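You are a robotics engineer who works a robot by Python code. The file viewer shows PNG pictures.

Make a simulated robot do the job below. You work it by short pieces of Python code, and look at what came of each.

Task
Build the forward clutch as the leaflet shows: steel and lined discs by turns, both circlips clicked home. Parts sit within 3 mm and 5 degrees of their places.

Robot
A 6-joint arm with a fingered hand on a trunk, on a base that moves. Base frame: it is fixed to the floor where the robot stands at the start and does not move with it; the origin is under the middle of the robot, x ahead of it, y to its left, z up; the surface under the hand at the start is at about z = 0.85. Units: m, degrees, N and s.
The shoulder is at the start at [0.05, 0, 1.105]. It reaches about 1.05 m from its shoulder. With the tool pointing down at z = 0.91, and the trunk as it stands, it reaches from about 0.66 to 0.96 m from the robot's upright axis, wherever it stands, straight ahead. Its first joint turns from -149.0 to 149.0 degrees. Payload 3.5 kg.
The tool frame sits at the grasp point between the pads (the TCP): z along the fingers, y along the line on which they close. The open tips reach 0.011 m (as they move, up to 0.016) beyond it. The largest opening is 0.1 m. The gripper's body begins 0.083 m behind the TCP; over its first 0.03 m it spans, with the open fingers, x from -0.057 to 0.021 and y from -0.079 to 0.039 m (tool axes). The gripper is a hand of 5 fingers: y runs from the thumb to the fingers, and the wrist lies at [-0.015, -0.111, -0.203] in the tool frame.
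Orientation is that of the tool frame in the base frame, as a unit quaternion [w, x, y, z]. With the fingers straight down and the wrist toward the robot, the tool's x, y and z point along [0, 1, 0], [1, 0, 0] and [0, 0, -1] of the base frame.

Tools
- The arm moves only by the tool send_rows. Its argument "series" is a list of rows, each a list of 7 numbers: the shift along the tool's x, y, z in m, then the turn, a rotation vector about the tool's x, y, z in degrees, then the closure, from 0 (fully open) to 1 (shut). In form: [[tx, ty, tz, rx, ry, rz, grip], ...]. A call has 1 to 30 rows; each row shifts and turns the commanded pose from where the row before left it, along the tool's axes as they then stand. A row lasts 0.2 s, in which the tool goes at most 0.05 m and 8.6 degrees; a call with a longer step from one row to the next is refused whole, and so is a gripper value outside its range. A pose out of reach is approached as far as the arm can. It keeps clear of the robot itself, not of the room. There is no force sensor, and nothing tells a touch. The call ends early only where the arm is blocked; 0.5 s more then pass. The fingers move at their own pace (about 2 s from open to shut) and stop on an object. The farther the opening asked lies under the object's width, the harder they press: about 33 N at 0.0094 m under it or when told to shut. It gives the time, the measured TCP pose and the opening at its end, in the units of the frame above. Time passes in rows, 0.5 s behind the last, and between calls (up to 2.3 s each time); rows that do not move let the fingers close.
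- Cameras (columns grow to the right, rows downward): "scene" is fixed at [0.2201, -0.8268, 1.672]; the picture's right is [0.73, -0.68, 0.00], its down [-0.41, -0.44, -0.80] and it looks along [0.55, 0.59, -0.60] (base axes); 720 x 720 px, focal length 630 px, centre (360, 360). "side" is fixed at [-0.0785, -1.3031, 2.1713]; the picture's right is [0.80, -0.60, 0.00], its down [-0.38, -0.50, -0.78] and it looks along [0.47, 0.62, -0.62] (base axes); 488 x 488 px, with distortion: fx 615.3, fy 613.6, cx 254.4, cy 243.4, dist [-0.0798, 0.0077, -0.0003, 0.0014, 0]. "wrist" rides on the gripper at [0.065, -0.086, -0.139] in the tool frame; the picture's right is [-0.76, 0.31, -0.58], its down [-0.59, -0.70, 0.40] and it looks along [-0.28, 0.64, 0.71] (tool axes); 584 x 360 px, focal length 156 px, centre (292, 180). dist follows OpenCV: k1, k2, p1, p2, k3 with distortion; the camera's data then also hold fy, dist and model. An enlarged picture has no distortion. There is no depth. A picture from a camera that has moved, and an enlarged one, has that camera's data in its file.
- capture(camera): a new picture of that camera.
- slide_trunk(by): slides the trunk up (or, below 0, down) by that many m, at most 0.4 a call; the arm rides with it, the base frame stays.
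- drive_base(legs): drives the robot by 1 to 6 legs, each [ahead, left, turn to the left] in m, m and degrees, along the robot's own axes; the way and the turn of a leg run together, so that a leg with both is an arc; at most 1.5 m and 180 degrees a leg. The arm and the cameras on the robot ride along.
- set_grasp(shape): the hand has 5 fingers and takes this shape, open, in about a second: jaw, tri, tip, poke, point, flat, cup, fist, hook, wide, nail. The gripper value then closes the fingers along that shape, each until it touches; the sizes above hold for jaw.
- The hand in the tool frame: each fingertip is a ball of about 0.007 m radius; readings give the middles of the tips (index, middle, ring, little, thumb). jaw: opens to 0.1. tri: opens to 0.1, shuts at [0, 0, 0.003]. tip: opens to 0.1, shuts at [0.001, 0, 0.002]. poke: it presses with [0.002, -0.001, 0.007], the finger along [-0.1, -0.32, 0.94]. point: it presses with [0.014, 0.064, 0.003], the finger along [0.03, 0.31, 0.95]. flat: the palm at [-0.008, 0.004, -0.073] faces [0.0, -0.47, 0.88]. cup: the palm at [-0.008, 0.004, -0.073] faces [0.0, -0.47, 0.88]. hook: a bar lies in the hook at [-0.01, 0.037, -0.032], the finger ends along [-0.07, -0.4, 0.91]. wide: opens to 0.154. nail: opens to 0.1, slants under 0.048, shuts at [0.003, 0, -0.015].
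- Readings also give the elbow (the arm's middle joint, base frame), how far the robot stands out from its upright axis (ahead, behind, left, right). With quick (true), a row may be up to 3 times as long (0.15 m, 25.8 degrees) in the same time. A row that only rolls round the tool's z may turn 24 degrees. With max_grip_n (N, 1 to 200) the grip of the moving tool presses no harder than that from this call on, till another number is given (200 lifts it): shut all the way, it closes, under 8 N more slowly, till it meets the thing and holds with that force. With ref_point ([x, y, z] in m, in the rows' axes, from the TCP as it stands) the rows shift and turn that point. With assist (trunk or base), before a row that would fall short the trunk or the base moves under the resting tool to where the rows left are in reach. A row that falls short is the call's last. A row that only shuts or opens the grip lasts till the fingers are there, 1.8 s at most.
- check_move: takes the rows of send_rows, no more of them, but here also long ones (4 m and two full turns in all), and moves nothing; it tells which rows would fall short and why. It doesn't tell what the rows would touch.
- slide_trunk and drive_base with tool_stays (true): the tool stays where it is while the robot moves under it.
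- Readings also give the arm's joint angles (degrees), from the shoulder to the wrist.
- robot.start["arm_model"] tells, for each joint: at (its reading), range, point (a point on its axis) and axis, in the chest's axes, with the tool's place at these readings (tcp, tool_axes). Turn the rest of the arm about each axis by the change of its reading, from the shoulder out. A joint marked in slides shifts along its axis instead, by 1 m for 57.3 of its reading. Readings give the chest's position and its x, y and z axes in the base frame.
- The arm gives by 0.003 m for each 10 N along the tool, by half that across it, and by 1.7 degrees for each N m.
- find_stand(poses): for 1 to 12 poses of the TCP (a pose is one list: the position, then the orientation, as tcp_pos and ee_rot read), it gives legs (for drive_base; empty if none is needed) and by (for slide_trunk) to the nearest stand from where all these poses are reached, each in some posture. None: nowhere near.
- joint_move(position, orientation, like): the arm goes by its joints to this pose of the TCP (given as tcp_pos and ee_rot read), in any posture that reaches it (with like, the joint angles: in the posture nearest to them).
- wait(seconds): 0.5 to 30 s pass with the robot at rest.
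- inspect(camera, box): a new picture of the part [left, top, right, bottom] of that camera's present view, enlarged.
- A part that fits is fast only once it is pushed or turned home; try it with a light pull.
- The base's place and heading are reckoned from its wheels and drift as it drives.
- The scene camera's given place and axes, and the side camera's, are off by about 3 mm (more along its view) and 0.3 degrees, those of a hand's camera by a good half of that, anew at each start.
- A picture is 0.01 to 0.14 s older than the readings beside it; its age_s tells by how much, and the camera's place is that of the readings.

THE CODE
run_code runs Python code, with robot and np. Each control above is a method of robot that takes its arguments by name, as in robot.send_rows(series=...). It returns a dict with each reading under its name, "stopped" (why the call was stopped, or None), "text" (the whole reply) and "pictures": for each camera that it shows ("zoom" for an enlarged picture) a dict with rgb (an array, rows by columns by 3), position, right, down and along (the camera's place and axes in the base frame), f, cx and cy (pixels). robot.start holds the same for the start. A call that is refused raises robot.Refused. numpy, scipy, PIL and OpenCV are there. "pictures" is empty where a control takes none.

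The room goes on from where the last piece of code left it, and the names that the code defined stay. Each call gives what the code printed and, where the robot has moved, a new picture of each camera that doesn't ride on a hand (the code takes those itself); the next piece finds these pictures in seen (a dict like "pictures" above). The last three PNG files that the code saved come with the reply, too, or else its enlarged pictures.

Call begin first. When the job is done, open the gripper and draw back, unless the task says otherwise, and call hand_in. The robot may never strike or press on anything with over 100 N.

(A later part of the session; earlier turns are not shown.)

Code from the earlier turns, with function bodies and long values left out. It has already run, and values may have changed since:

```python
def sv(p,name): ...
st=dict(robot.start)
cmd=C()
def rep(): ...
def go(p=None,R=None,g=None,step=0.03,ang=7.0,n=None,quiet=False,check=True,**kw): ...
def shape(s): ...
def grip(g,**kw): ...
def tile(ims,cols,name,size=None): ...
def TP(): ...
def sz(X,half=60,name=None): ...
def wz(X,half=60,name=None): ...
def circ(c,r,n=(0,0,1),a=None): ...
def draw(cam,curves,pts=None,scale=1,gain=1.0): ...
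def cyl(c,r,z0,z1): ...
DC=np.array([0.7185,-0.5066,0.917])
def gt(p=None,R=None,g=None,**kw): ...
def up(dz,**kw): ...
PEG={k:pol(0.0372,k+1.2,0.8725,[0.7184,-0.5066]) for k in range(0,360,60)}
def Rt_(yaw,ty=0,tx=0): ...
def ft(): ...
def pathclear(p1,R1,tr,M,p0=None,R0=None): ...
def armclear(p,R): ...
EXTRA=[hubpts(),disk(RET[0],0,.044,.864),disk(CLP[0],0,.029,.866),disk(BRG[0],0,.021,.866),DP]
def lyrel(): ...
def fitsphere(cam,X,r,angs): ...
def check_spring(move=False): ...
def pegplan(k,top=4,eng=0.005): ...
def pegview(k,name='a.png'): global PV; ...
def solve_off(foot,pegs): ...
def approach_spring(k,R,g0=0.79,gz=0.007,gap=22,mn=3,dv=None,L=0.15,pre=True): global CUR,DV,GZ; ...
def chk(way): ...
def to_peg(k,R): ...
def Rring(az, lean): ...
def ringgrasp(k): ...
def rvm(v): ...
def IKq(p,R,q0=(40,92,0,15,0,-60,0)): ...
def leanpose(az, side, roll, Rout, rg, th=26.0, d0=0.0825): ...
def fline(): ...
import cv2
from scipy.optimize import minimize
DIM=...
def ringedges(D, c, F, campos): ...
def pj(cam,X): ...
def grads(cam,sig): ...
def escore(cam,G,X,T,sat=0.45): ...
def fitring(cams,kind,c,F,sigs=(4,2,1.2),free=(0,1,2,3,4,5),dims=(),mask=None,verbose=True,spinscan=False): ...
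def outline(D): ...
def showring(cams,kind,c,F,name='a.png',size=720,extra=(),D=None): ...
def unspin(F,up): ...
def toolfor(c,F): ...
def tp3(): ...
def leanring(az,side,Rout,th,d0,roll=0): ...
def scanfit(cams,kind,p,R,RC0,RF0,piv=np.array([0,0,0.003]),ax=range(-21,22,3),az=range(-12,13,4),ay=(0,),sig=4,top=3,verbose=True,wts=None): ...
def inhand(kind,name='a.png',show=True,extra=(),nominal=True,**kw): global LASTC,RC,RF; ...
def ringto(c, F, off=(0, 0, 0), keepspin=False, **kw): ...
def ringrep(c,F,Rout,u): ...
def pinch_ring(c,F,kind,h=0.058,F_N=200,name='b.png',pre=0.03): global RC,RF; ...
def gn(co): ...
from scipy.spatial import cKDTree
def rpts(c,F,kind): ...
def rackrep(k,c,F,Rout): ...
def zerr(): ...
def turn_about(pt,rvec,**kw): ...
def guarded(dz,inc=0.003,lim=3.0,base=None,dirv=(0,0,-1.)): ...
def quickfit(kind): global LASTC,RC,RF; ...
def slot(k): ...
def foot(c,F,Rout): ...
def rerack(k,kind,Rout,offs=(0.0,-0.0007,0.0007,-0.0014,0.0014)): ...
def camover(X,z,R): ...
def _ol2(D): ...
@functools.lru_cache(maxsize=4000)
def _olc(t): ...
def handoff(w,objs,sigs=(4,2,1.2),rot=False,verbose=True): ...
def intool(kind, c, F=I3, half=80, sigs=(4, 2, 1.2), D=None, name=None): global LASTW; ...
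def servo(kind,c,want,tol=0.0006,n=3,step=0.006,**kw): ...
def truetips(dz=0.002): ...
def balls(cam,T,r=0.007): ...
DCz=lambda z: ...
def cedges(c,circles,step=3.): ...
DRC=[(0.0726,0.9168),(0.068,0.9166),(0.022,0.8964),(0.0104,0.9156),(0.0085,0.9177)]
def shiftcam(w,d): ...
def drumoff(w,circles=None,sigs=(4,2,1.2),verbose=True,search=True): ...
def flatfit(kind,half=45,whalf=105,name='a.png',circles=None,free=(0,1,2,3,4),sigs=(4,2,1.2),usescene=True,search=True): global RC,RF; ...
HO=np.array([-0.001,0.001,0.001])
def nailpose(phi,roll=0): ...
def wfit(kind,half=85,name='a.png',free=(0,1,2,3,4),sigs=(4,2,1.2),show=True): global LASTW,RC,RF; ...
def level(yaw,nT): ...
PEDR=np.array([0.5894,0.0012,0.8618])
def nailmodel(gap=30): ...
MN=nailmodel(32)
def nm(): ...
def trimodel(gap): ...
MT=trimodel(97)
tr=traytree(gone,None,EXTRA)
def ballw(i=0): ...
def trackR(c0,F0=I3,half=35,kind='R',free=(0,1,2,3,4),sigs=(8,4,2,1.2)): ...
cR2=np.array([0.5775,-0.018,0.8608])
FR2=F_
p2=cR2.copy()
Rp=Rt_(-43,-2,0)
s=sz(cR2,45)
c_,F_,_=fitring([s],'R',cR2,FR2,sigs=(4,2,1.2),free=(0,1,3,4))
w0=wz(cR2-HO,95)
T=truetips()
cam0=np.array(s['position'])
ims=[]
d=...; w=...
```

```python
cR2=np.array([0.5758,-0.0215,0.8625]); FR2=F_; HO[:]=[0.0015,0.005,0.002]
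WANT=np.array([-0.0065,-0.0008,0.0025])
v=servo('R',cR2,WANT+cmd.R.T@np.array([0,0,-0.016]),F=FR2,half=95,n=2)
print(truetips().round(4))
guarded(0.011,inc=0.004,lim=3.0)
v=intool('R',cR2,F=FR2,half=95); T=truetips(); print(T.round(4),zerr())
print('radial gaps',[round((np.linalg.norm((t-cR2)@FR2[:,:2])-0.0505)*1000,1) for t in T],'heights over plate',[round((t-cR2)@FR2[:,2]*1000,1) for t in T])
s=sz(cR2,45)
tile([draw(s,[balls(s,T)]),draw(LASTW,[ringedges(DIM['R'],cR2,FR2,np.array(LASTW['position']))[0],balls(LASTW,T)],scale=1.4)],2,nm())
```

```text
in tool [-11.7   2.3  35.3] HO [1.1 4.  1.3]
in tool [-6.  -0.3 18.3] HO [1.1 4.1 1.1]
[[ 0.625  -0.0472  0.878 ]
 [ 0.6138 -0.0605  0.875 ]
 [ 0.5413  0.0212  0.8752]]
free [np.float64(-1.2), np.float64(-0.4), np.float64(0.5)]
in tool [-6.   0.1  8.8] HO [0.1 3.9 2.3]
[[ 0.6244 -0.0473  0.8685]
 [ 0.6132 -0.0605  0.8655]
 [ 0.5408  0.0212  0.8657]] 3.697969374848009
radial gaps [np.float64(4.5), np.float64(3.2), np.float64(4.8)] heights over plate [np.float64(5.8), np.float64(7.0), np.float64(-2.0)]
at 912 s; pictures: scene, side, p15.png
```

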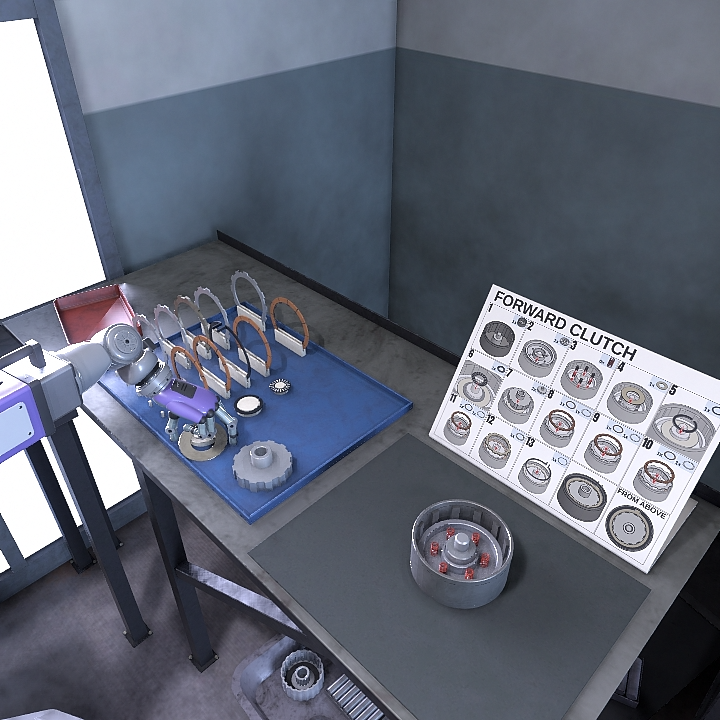

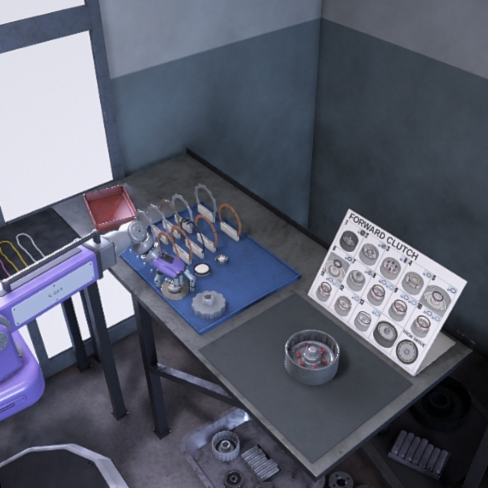

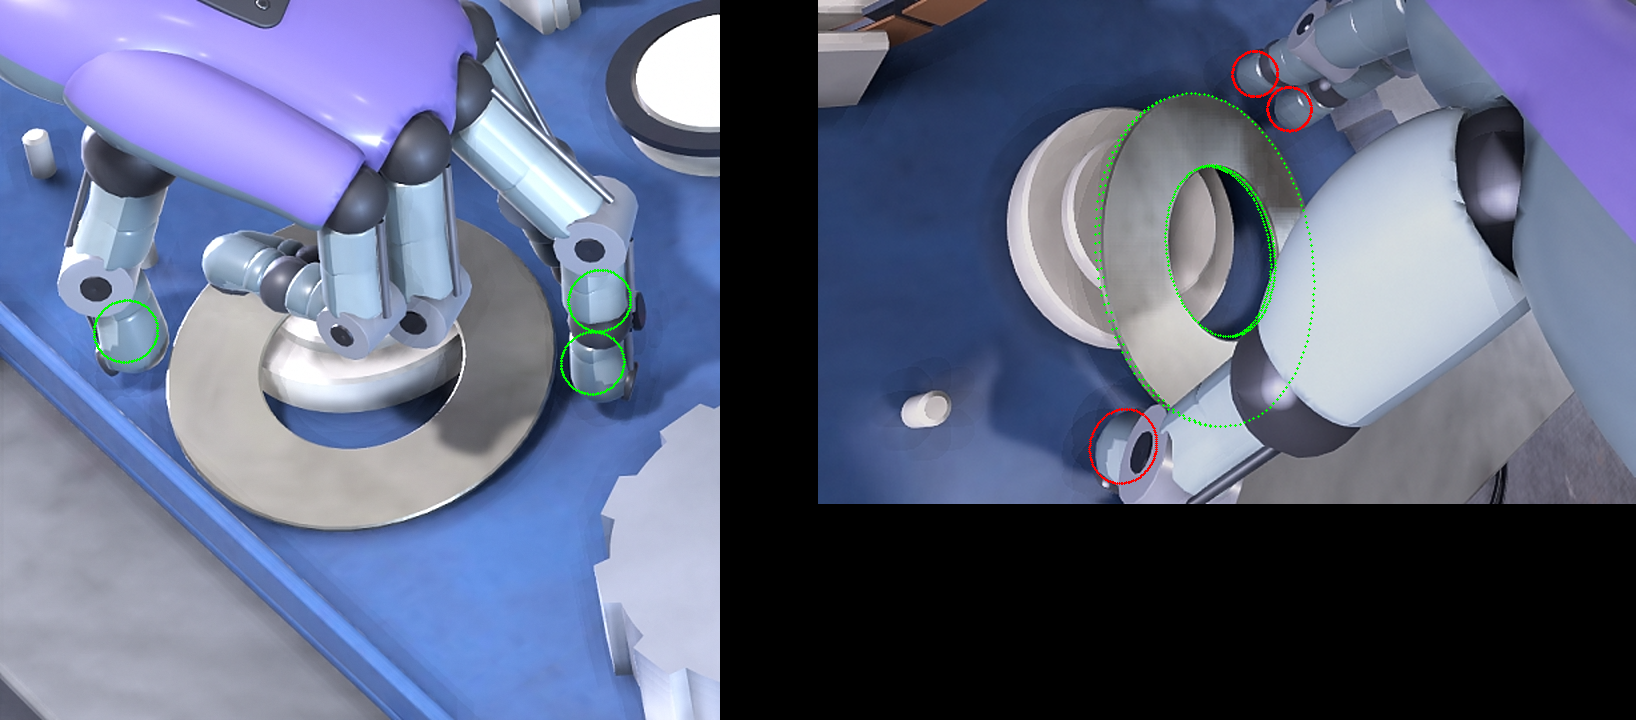

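```python
go(cmd.p+cmd.R@np.array([0.001,0,0]),cmd.R@rvm([2.0,-2,0]),quiet=True)
print(truetips().round(4),zerr())
guarded(0.0075,inc=0.0015,lim=1.6,base=3.7)
v=intool('R',cR2,F=FR2,half=95); T=truetips(); print(T.round(4),zerr(),tp3())
print('radial gaps',[round((np.linalg.norm((t-cR2)@FR2[:,:2])-0.0505)*1000,1) for t in T],'heights over plate',[round((t-cR2)@FR2[:,2]*1000,1) for t in T])
```

```text
[[ 0.6252 -0.0467  0.8662]
 [ 0.6138 -0.06    0.8638]
 [ 0.5415  0.0217  0.8675]] 3.5328688715504653
free [np.float64(0.8), np.float64(-2.5), np.float64(-0.7), np.float64(0.6), np.float64(1.3)]
in tool [-8.4  1.5  4.9] HO [0.4 5.6 4.8]
[[ 0.625  -0.0447  0.8623]
 [ 0.6137 -0.058   0.8599]
 [ 0.5413  0.0237  0.863 ]] 5.032868871550189 [[8.6, 53.1, 0.4], [-8.6, 54.1, 4.1], [0.6, -54.7, 3.2]]
radial gaps [np.float64(3.9), np.float64(2.1), np.float64(6.2)] heights over plate [np.float64(-0.8), np.float64(0.9), np.float64(-5.3)]
at 915 s; pictures: scene, side, 1982_zoom.png
```

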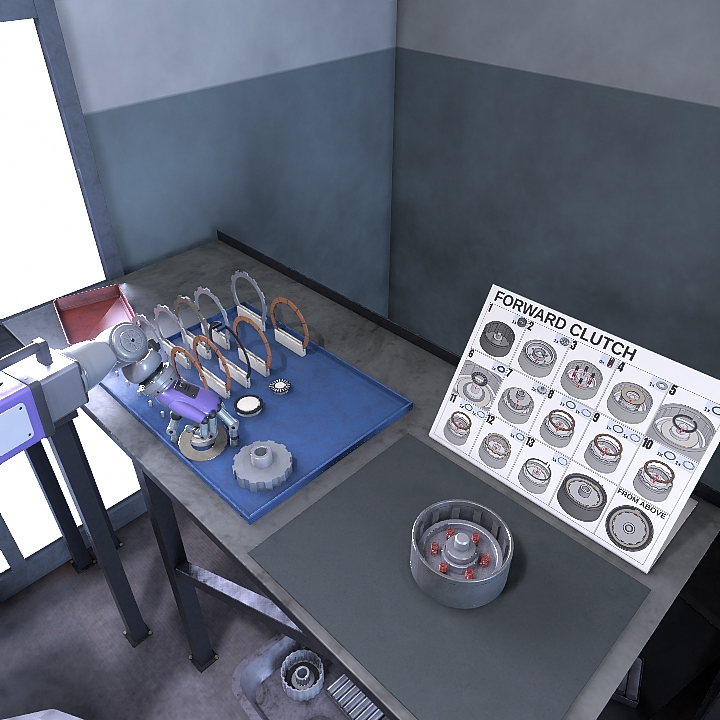

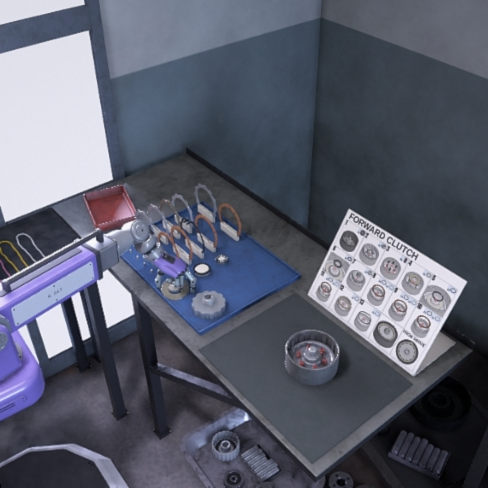

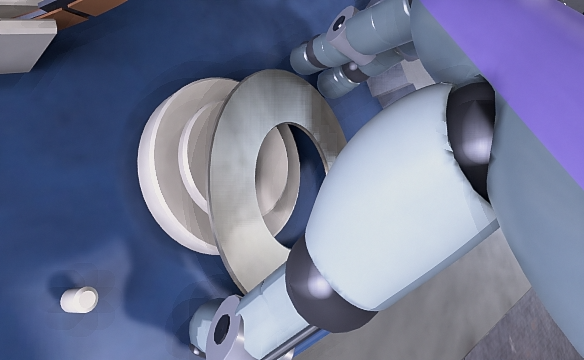

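```python
go(cmd.p+cmd.R@np.array([0,0.0015,0])+[0,0,0.001],quiet=True)
grip(0.19,max_grip_n=200); print(st['finger_gap'],tp3())
grip(0.19); print(st['finger_gap'],tp3())
HO[:]=[0.0005,0.0045,0.003]
p,R=TP(); RC=R.T@(cR2-HO-p); RF=R.T@FR2
im=wfit('R',half=95,show=False); s=sz(cR2,45)
tile([s,cv2.resize(im,None,fx=1.4,fy=1.4)],2,nm())
```

```text
0.0684 [[8.7, 41.3, 3.8], [-8.7, 40.9, 3.4], [-0.2, -37.5, 2.6]]
0.066 [[8.7, 41.3, 3.8], [-8.6, 41.1, 2.7], [1.0, -40.2, 3.1]]
in tool [-8.1 -5.7  3.1] [-0.498 -0.068 -0.864] world n [-0.326 -0.282  0.902] score 0.58 gap 0.066
at 918 s; pictures: scene, side, p16.png
```

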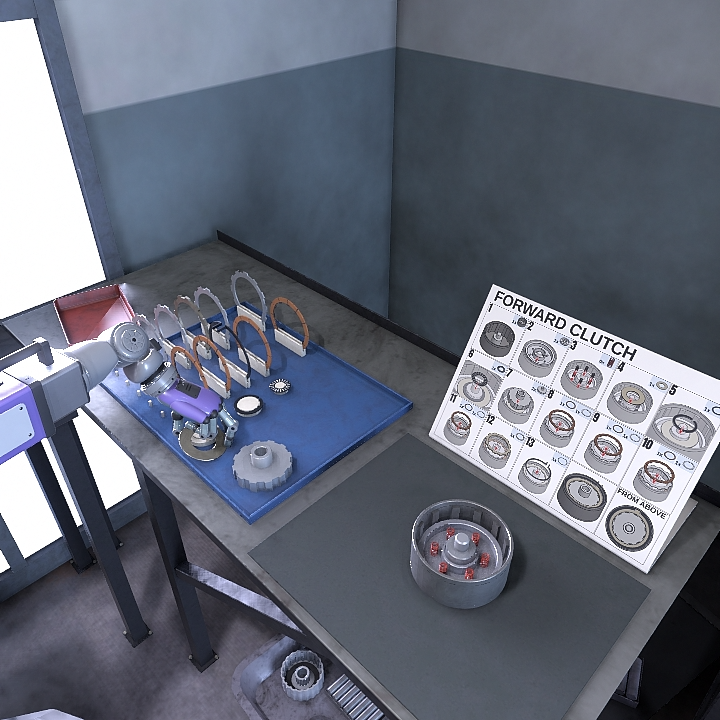

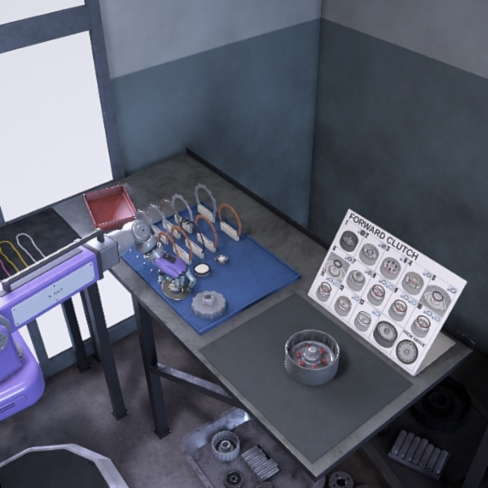

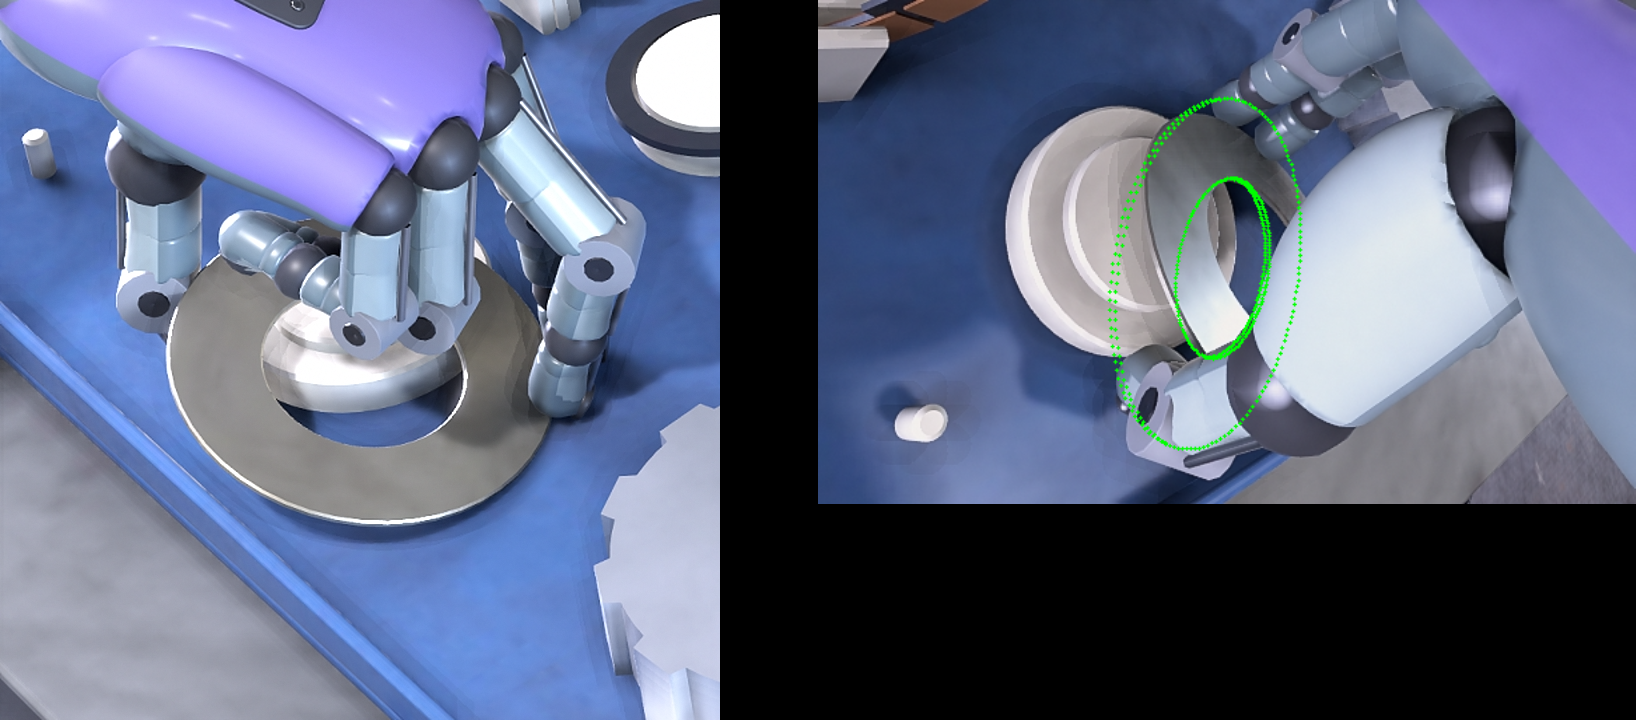

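```python
grip(0.05); print(st['finger_gap'],tp3())
up(0.03,step=0.006,quiet=True)
s=sz(cR2,45); w=shiftcam(wz(cR2-HO,95),HO)
out=[]
for d in ((0,0),(0.003,-0.008),(-0.003,0.004)):
    c_,F_,_=fitring([s,w],'R',cR2+[d[0],d[1],0],FR2,sigs=(8,4,2,1.2),free=(0,1,2,3,4))
    out.append((escore(s,grads(s,1.2),*ringedges(DIM['R'],c_,F_,np.array(s['position']))),c_,F_))
_,c_,F_=max(out,key=lambda o:o[0])
showring([s,w],'R',c_,F_,name=nm(),size=800)
```

```text
0.098 [[8.9, 54.0, 1.0], [-9.7, 61.4, 4.1], [0.3, -56.2, 2.8]]
ring c [ 0.5726 -0.0274  0.8627] n [-0.096 -0.195  0.976] score 0.837 {}
ring c [ 0.5723 -0.0279  0.8627] n [-0.11  -0.196  0.974] score 0.836 {}
ring c [ 0.5726 -0.0276  0.8625] n [-0.087 -0.194  0.977] score 0.842 {}
at 921 s; pictures: scene, side, p17.png
```

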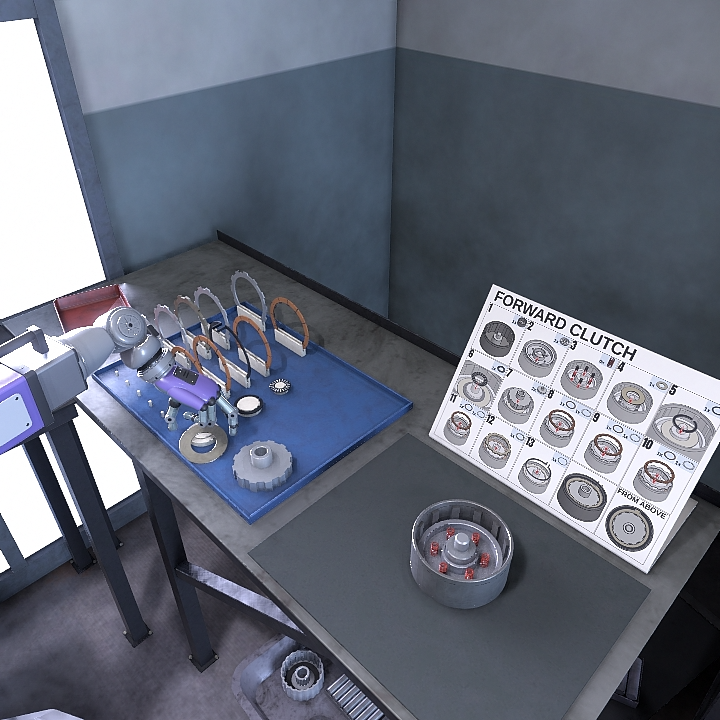

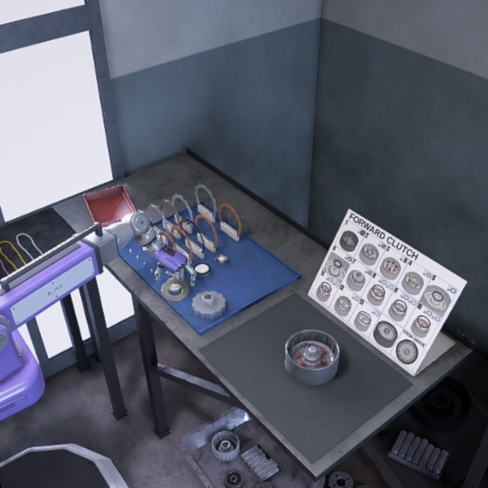

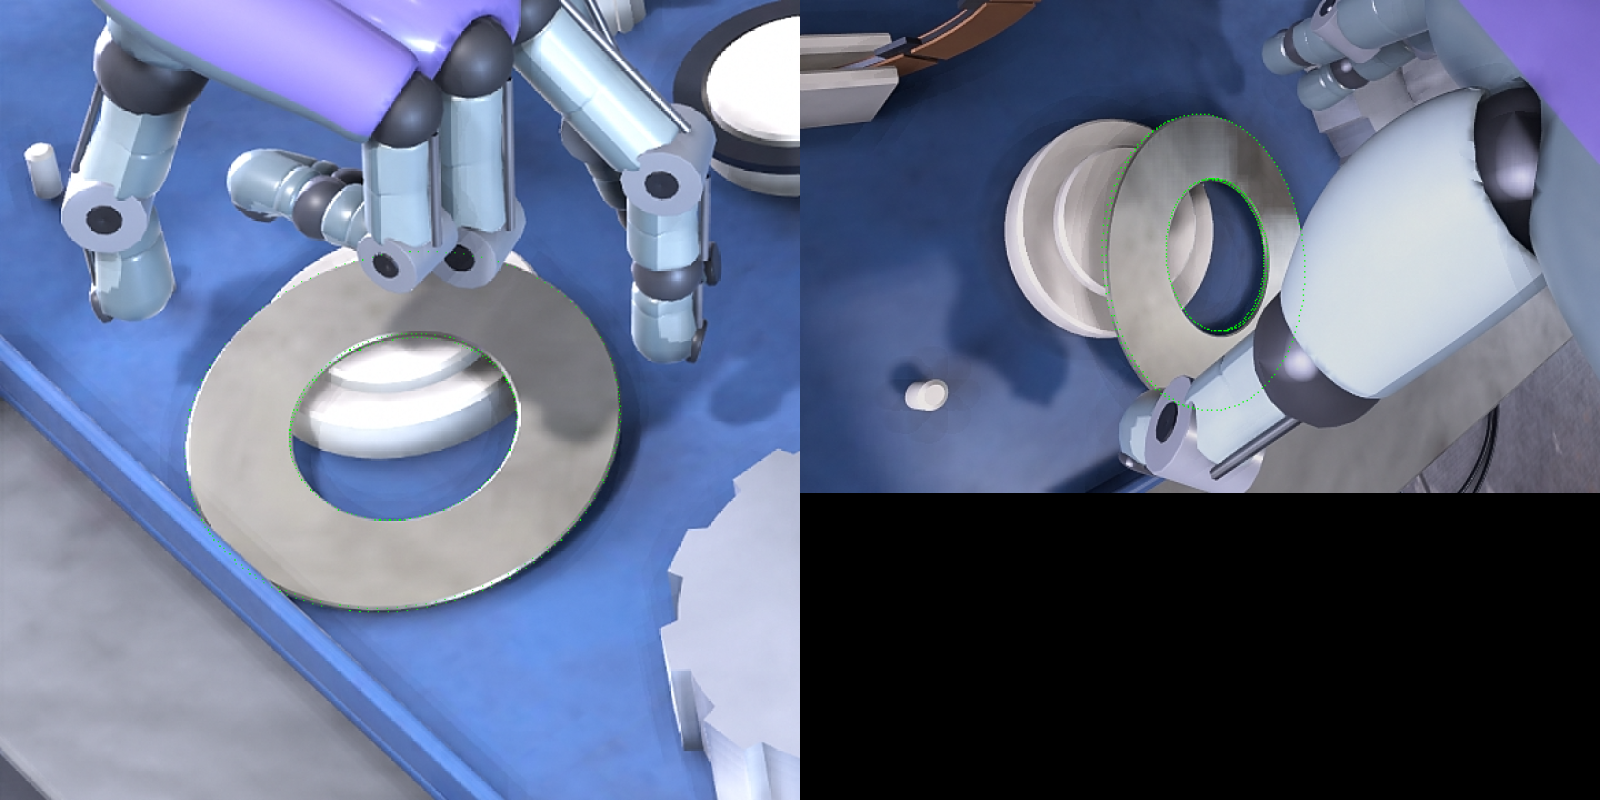

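```python
cRt,FRt=c_,unspin(F_,np.array([1.,0,0]))
up(0.02,step=0.02,quiet=True); shape('nail'); grip(0.68,max_grip_n=15)
WANT=np.array([0.0025,-0.0336,-0.0095])
pN,RN_=nailpose(-40)
print(IKq(pN,RN_),chk([(pN-RN_[:,2]*0.04,RN_),(pN,RN_)]),pathclear(pN-RN_[:,2]*0.01,RN_,tr,MN,pN-RN_[:,2]*0.04,RN_))
gt(pN-RN_[:,2]*0.035-HO,RN_,step=0.02)
v=intool('R',cRt,F=FRt)
T=truetips(); s=sz(cRt,45)
tile([draw(s,[balls(s,T[[0,2]])]),draw(LASTW,[ringedges(DIM['R'],cRt,FRt,np.array(LASTW['position']))[0],balls(LASTW,T[[0,2]])],scale=1.4)],2,nm())
```

```text
[ -6.2  83.9   0.    0.9 -20.8 -54.1  58.2] every row is in reach 4.555250736631966
t 925.8 tcp [ 0.5964 -0.058   0.8834] err mm [2.6 1.8 2.8] rot err [-0.63  0.39 -0.95] gap 0.0315 q [-5.5, 87.9, 0.0, 0.6, -20.4, -58.5, 56.7] trunk [-0.6, 0.11] stop None
in tool [  1.7 -34.6  25.2] HO [0.4 2.8 2.7]
at 926 s; pictures: scene, side, p18.png
```

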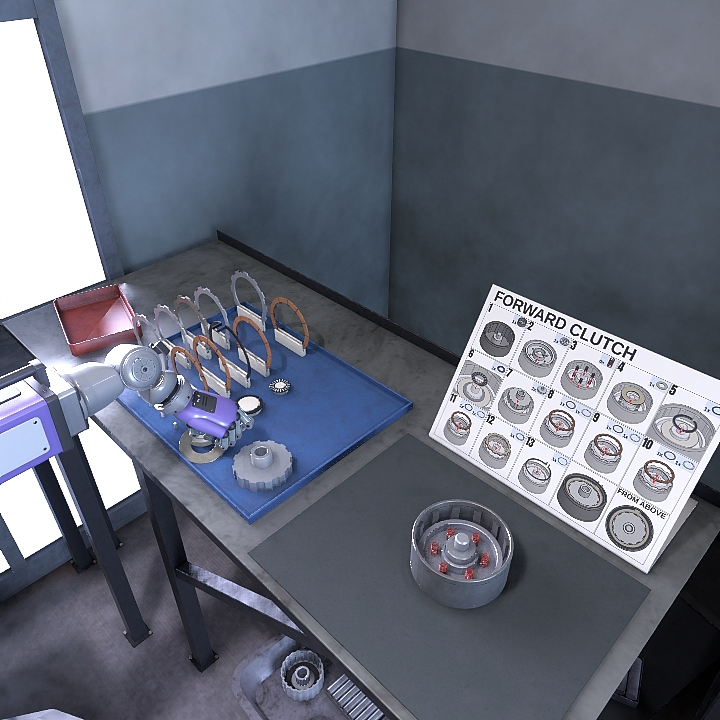

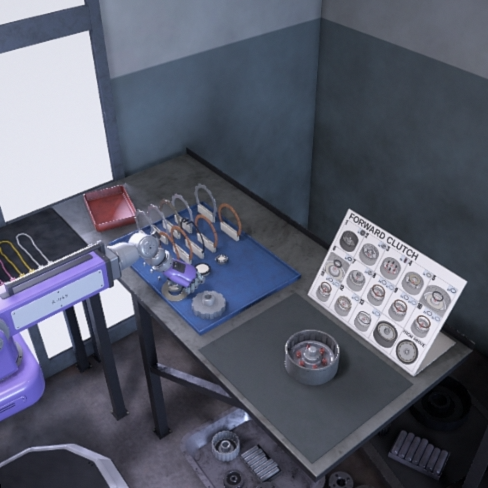

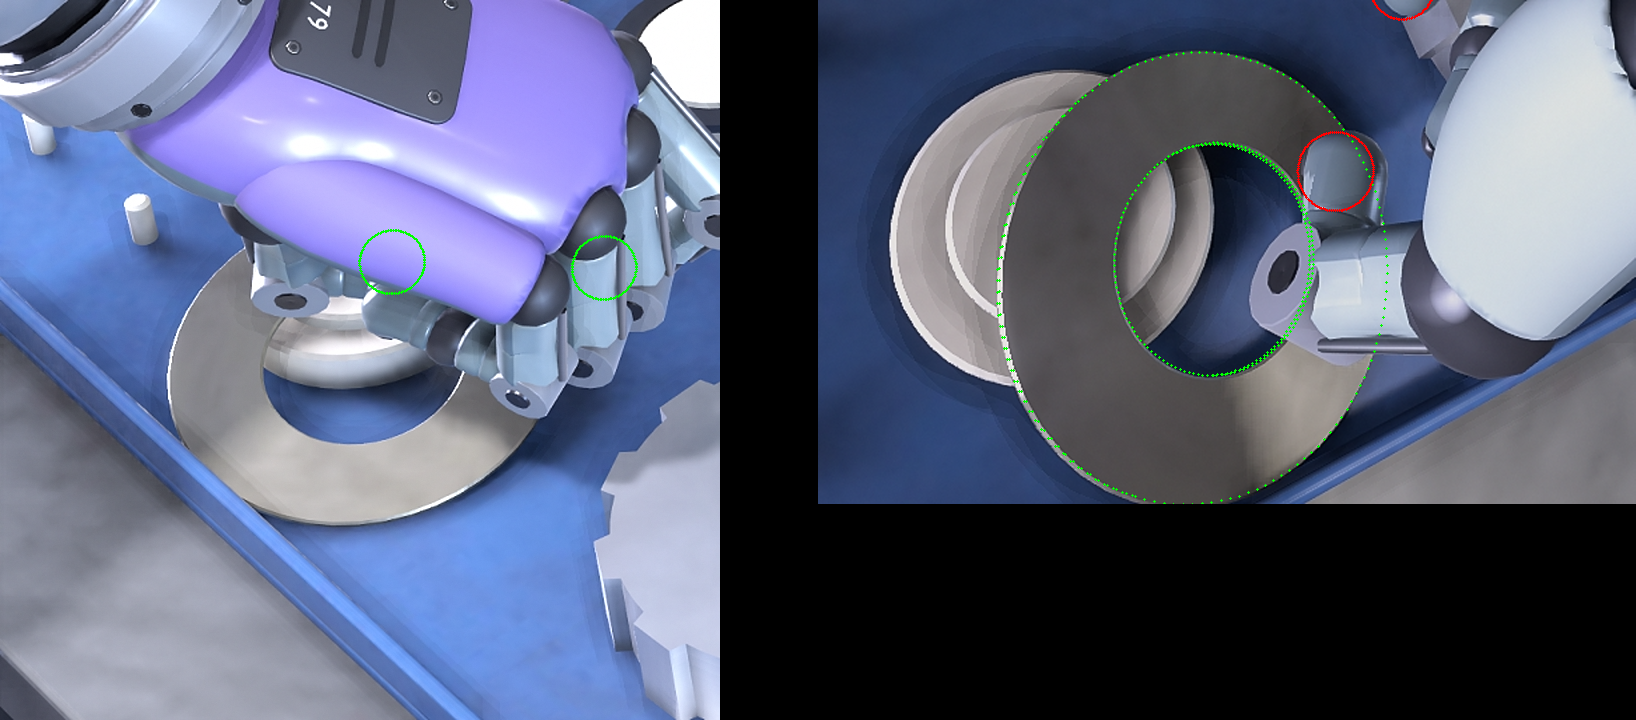

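```python
thub=cKDTree(EXTRA[0]); tped=cKDTree(np.vstack([EXTRA[1],cyl(PEDR[:2],0.021,.8618,.864)]))
for az in (-20,-28,-34,-40):
    p,R=nailpose(az); X=p+MN[:,:3]@R.T; d=thub.query(X)[0]-MN[:,3]; i=d.argmin()
    tb=[p+R@np.array([0.002,y,-0.0128]) for y in (-0.0235,-0.015)]
    print(az,'hub %.1f'%(d[i]*1000),(MN[i]*1000).round(0),'thumb-ped',[round((tped.query(t)[0]-0.007)*1000,1) for t in tb],IKq(p,R))
```

```text
-20 hub 5.1 [-46.  17. -44.   8.] thumb-ped [-1.4, 0.2] [ -3.3  83.    0.    0.3  -7.6 -44.1  31.3]
-28 hub 1.4 [-30.  26. -35.   8.] thumb-ped [-0.7, 2.0] [ -4.5  83.4   0.    0.5 -13.9 -47.6  43.1]
-34 hub 0.0 [-30.  26. -35.   8.] thumb-ped [0.0, 3.4] [ -5.4  83.6   0.    0.6 -17.7 -50.7  51. ]
-40 hub -0.1 [-30.  26. -35.   8.] thumb-ped [0.8, 4.7] [ -6.2  83.9   0.    0.9 -20.8 -54.1  58.3]
at 926 s; pictures: none, as the robot has not moved
```

```python
for roll in (-7,7):
    p,R=nailpose(-37,roll); X=p+MN[:,:3]@R.T; d=thub.query(X)[0]-MN[:,3]; print(roll,d.min()*1000,IKq(p,R))
pN,RN_=nailpose(-37,-7)
X=pN+MN[:,:3]@RN_.T; assert (thub.query(X)[0]-MN[:,3]).min()>0.002
gt(pN-RN_[:,2]*0.018-HO,RN_,step=0.008,quiet=True)
v=servo('R',cRt,WANT+[0,0,0.012],F=FRt,n=2)
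zt=cmd.R[:,2].copy(); e=v-WANT
ok=guarded(e[2],inc=0.003,lim=3,dirv=zt)
v=intool('R',cRt,F=FRt); rep()
sv(draw(LASTW,[ringedges(DIM['R'],cRt,FRt,np.array(LASTW['position']))[0]],scale=1.6),nm())
```

```text
-7 3.050737659323512 [ -7.7  84.6   0.    1.6 -24.1 -58.4  54.5]
7 -1.2102875086464964 [ -3.9  82.5   0.   -0.1 -14.  -46.1  54.2]
in tool [  0.3 -34.5   7.6] HO [0.9 2.4 1.3]
in tool [  1.8 -33.8   3.2] HO [1.5 3.4 2.6]
free [np.float64(1.0), np.float64(-0.2), np.float64(0.8), np.float64(-0.7), np.float64(0.9)]
in tool [  3.4 -33.8  -9.8] HO [1.2 3.1 2.2]
t 931.0 tcp [ 0.5973 -0.054   0.8507] err mm [ 2.4 -1.5  4.1] rot err [-0.87  0.53 -1.32] gap 0.0315 q [-7.6, 84.6, 0.0, 1.7, -25.3, -59.6, 55.6] trunk [-0.6, 0.11] stop None
at 931 s; pictures: scene, side, p19.png
```

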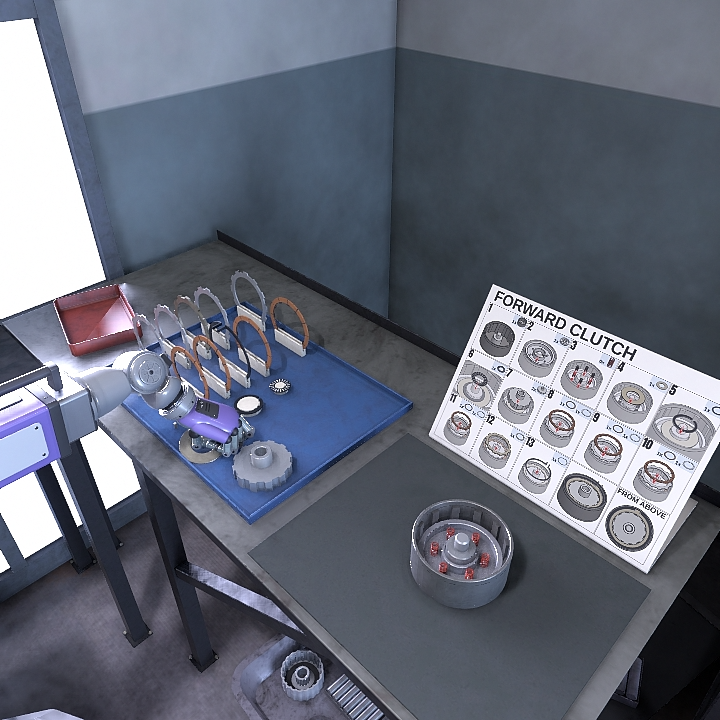

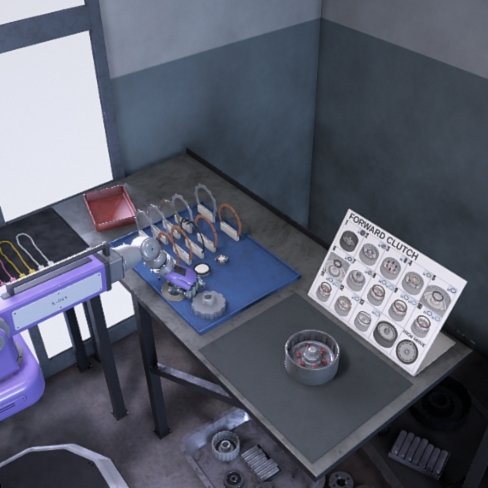

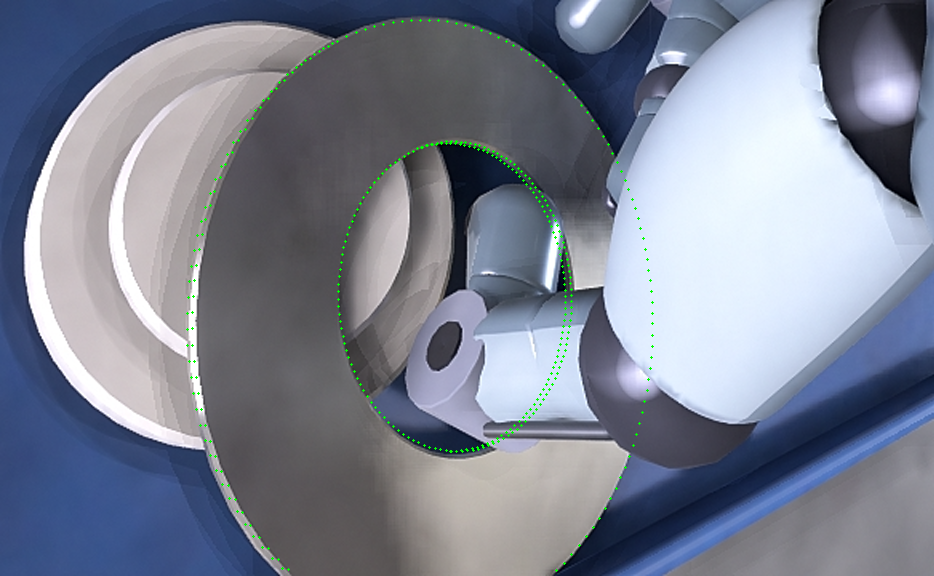

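```python
grip(1.0,max_grip_n=5); grip(1.0); print(st['finger_gap'],ft())
p,R=TP(); RC=R.T@(cRt-HO-p)+[0,0.001,0]; RF=R.T@FRt
ims=[wfit('R',show=False)]
go(cmd.p+[0.002,0.002,0.014],step=0.004,quiet=True); ims.append(wfit('R',show=False))
up(0.012,step=0.006,quiet=True); ims.append(wfit('R',show=False)); print(ft())
tile(ims,3,nm())
```

```text
0.013 [[3.4, 12.6, -14.2], [2.8, -16.7, -16.8]]
in tool [  2.9 -30.6 -12.9] [-0.06   0.104 -0.993] world n [ 0.035 -0.201  0.979] score 0.62 gap 0.013
in tool [  3.2 -32.2 -10.5] [-0.098  0.093 -0.991] world n [ 0.003 -0.224  0.975] score 0.74 gap 0.0127
in tool [  4.4 -32.2 -10.2] [-0.09   0.073 -0.993] world n [-0.008 -0.205  0.979] score 0.74 gap 0.0116
[[3.1, 13.4, -14.6], [3.3, -15.0, -14.5]]
at 935 s; pictures: scene, side, p20.png
```

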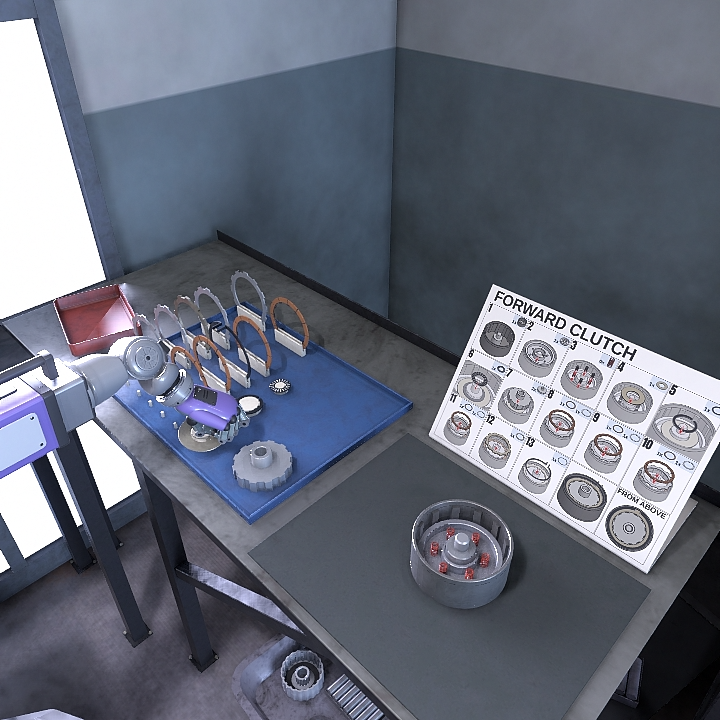

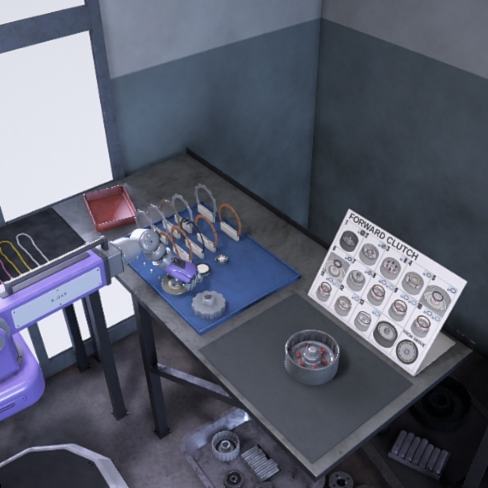

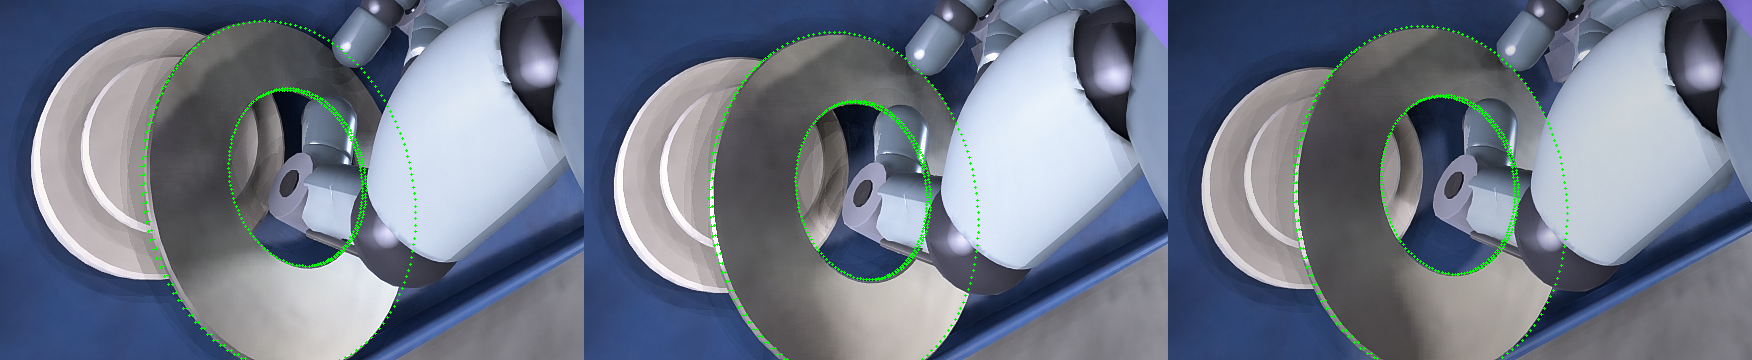

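```python
print({k:round(np.degrees(np.arctan2(v[1]-DC[1],v[0]-DC[0])),1) for k,v in (PEG.items() if isinstance(PEG,dict) else enumerate(PEG))})
Rl=level(-37,RF[:,2]); p,R=TP(); c=p+R@RC
gt(np.array([c[0]+0.01,c[1],0.925])-Rl@RC,Rl,step=0.01,ang=4,quiet=True)
gt(np.array([0.68,-0.35,0.94])-Rl@RC,Rl,step=0.02,quiet=True); print(ft())
gt(DCz(0.942)-Rl@RC,Rl,step=0.018)
HO[:]=[-0.002,0.001,0.001]
c,F=flatfit('R',name=nm())
```

```text
{0: np.float64(1.2), 60: np.float64(61.3), 120: np.float64(121.3), 180: np.float64(-178.8), 240: np.float64(-118.9), 300: np.float64(-58.9)}
[[2.7, 13.6, -14.1], [2.2, -15.1, -15.8]]
t 943.6 tcp [ 0.7369 -0.5317  0.9423] err mm [-4.6 -1.9  8.9] rot err [-0.84  0.31 -1.07] gap 0.0111 q [29.8, 92.5, 0.0, 15.0, -12.7, -52.5, 10.4] trunk [-0.6, 0.11] stop None
HO [-3.5  7.8  5. ] score 0.465
ring c [ 0.713  -0.5005  0.9498] n [0.072 0.017 0.997] score 0.525 {}
 off centre -5.5 6.1 z 0.9498 tilt 4.1 1.0 | in tool [  3.1 -31.   -9.8] [-0.039  0.122 -0.992]
at 944 s; pictures: scene, side, p21.png
```

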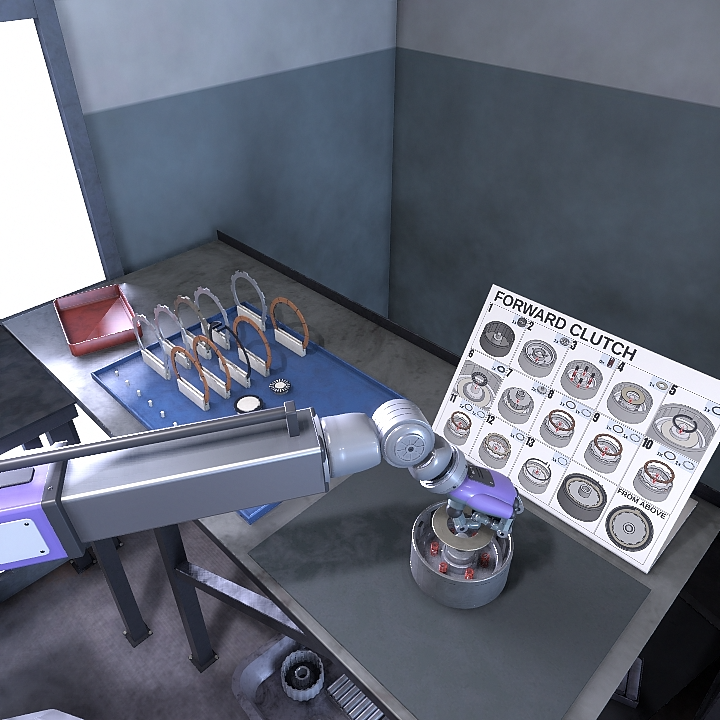

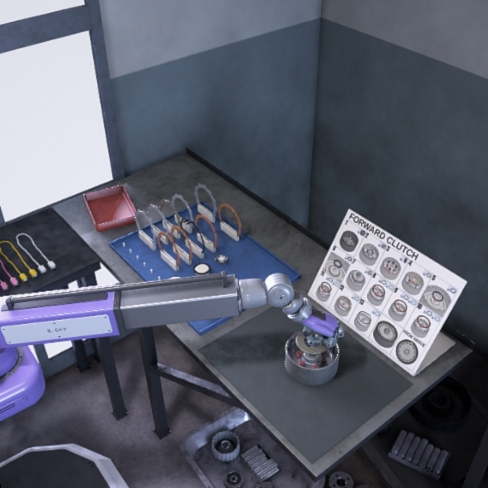

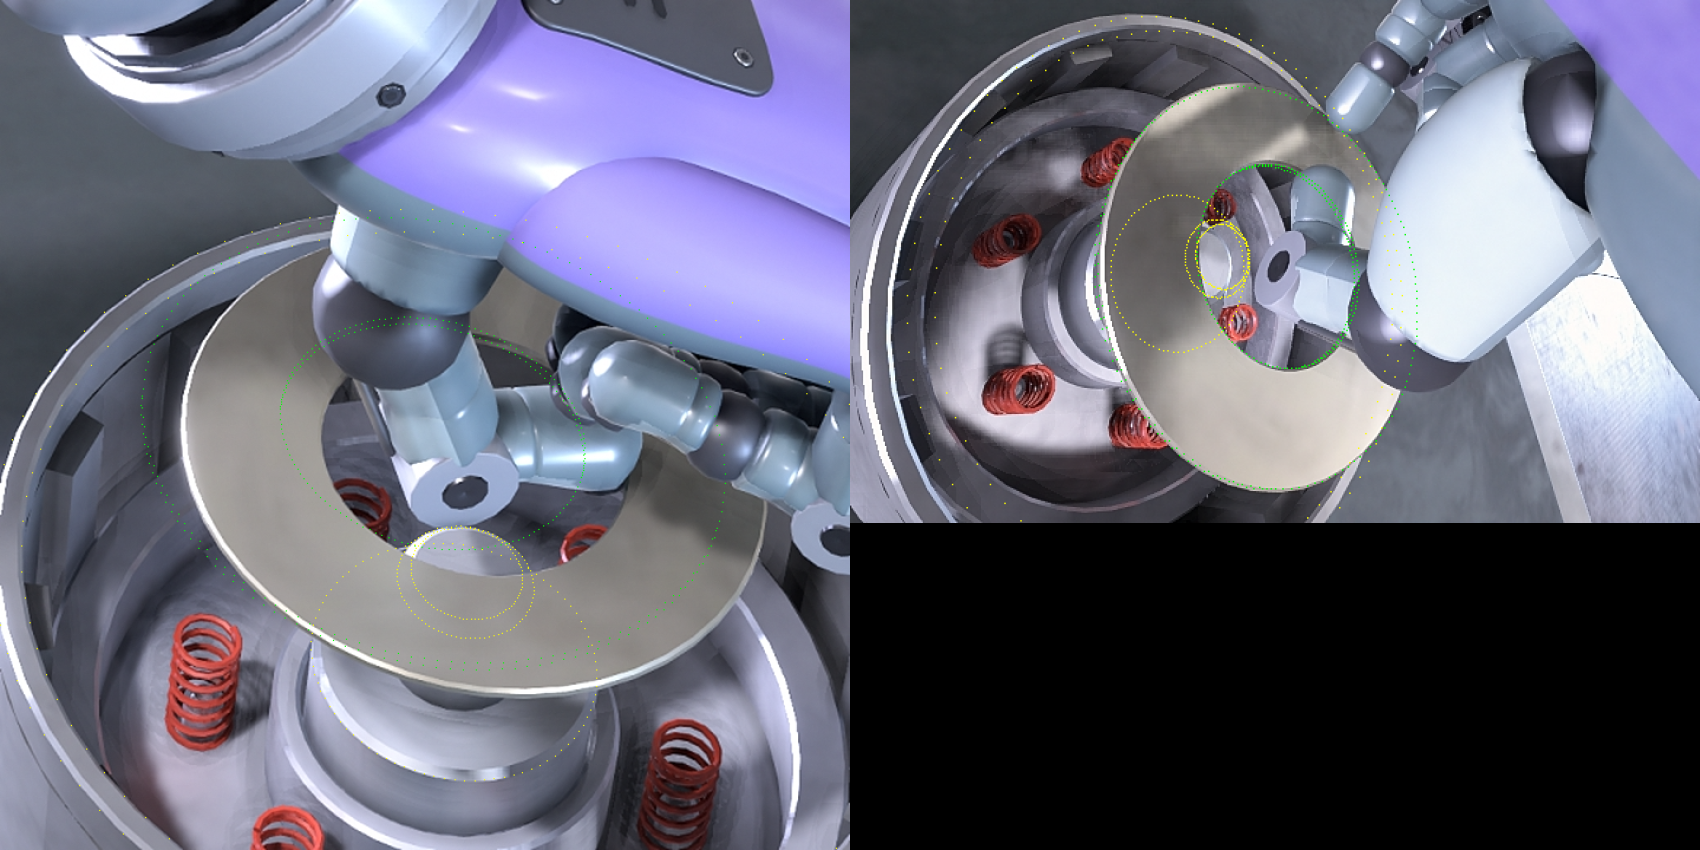

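```python
def drumoff(w,circles=None,sigs=(4,2,1.2),verbose=True,search=True):
    X,T=cedges(DC,circles or DRC,2.); x0=HO*1000
    Gs={sg_:grads(w,sg_) for sg_ in (2,1.2)}
    starts=[x0]
    if search:
        cand=sorted([(escore(w,Gs[2],X-(x0+np.array(d))*1e-3,T),d) for d in [(i,j,k) for i in np.arange(-7.5,7.6,1.5) for j in np.arange(-7.5,7.6,1.5) for k in np.arange(-4.5,4.6,1.5)]],reverse=True)
        starts=[x0+np.array(cd[1]) for cd in cand[:5]]+starts
    best=None
    for x in starts:
        for sg_ in (2,1.2):
            r=minimize(lambda d:-escore(w,Gs[sg_],X-d*1e-3,T),x,method='Nelder-Mead',options=dict(initial_simplex=np.vstack([x,x+np.eye(3)*sg_*0.35]),xatol=0.03,fatol=1e-4)); x=r.x
        if best is None or r.fun<best[0]: best=(r.fun,x)
    HO[:]=best[1]*1e-3
    if verbose: print('HO',best[1].round(1),'score %.3f'%-best[0])
    return shiftcam(w,HO)
HO[:]=[-0.001,0.002,0.002]
c,F=flatfit('R',name=nm())
```

```text
HO [-2.3  0.2  2.6] score 0.542
ring c [ 0.7144 -0.5071  0.9494] n [ 0.055 -0.002  0.998] score 0.762 {}
 off centre -4.1 -0.5 z 0.9494 tilt 3.1 -0.1 | in tool [  3.9 -31.3 -11.8] [-0.065  0.12  -0.991]
at 944 s; pictures: p22.png
```

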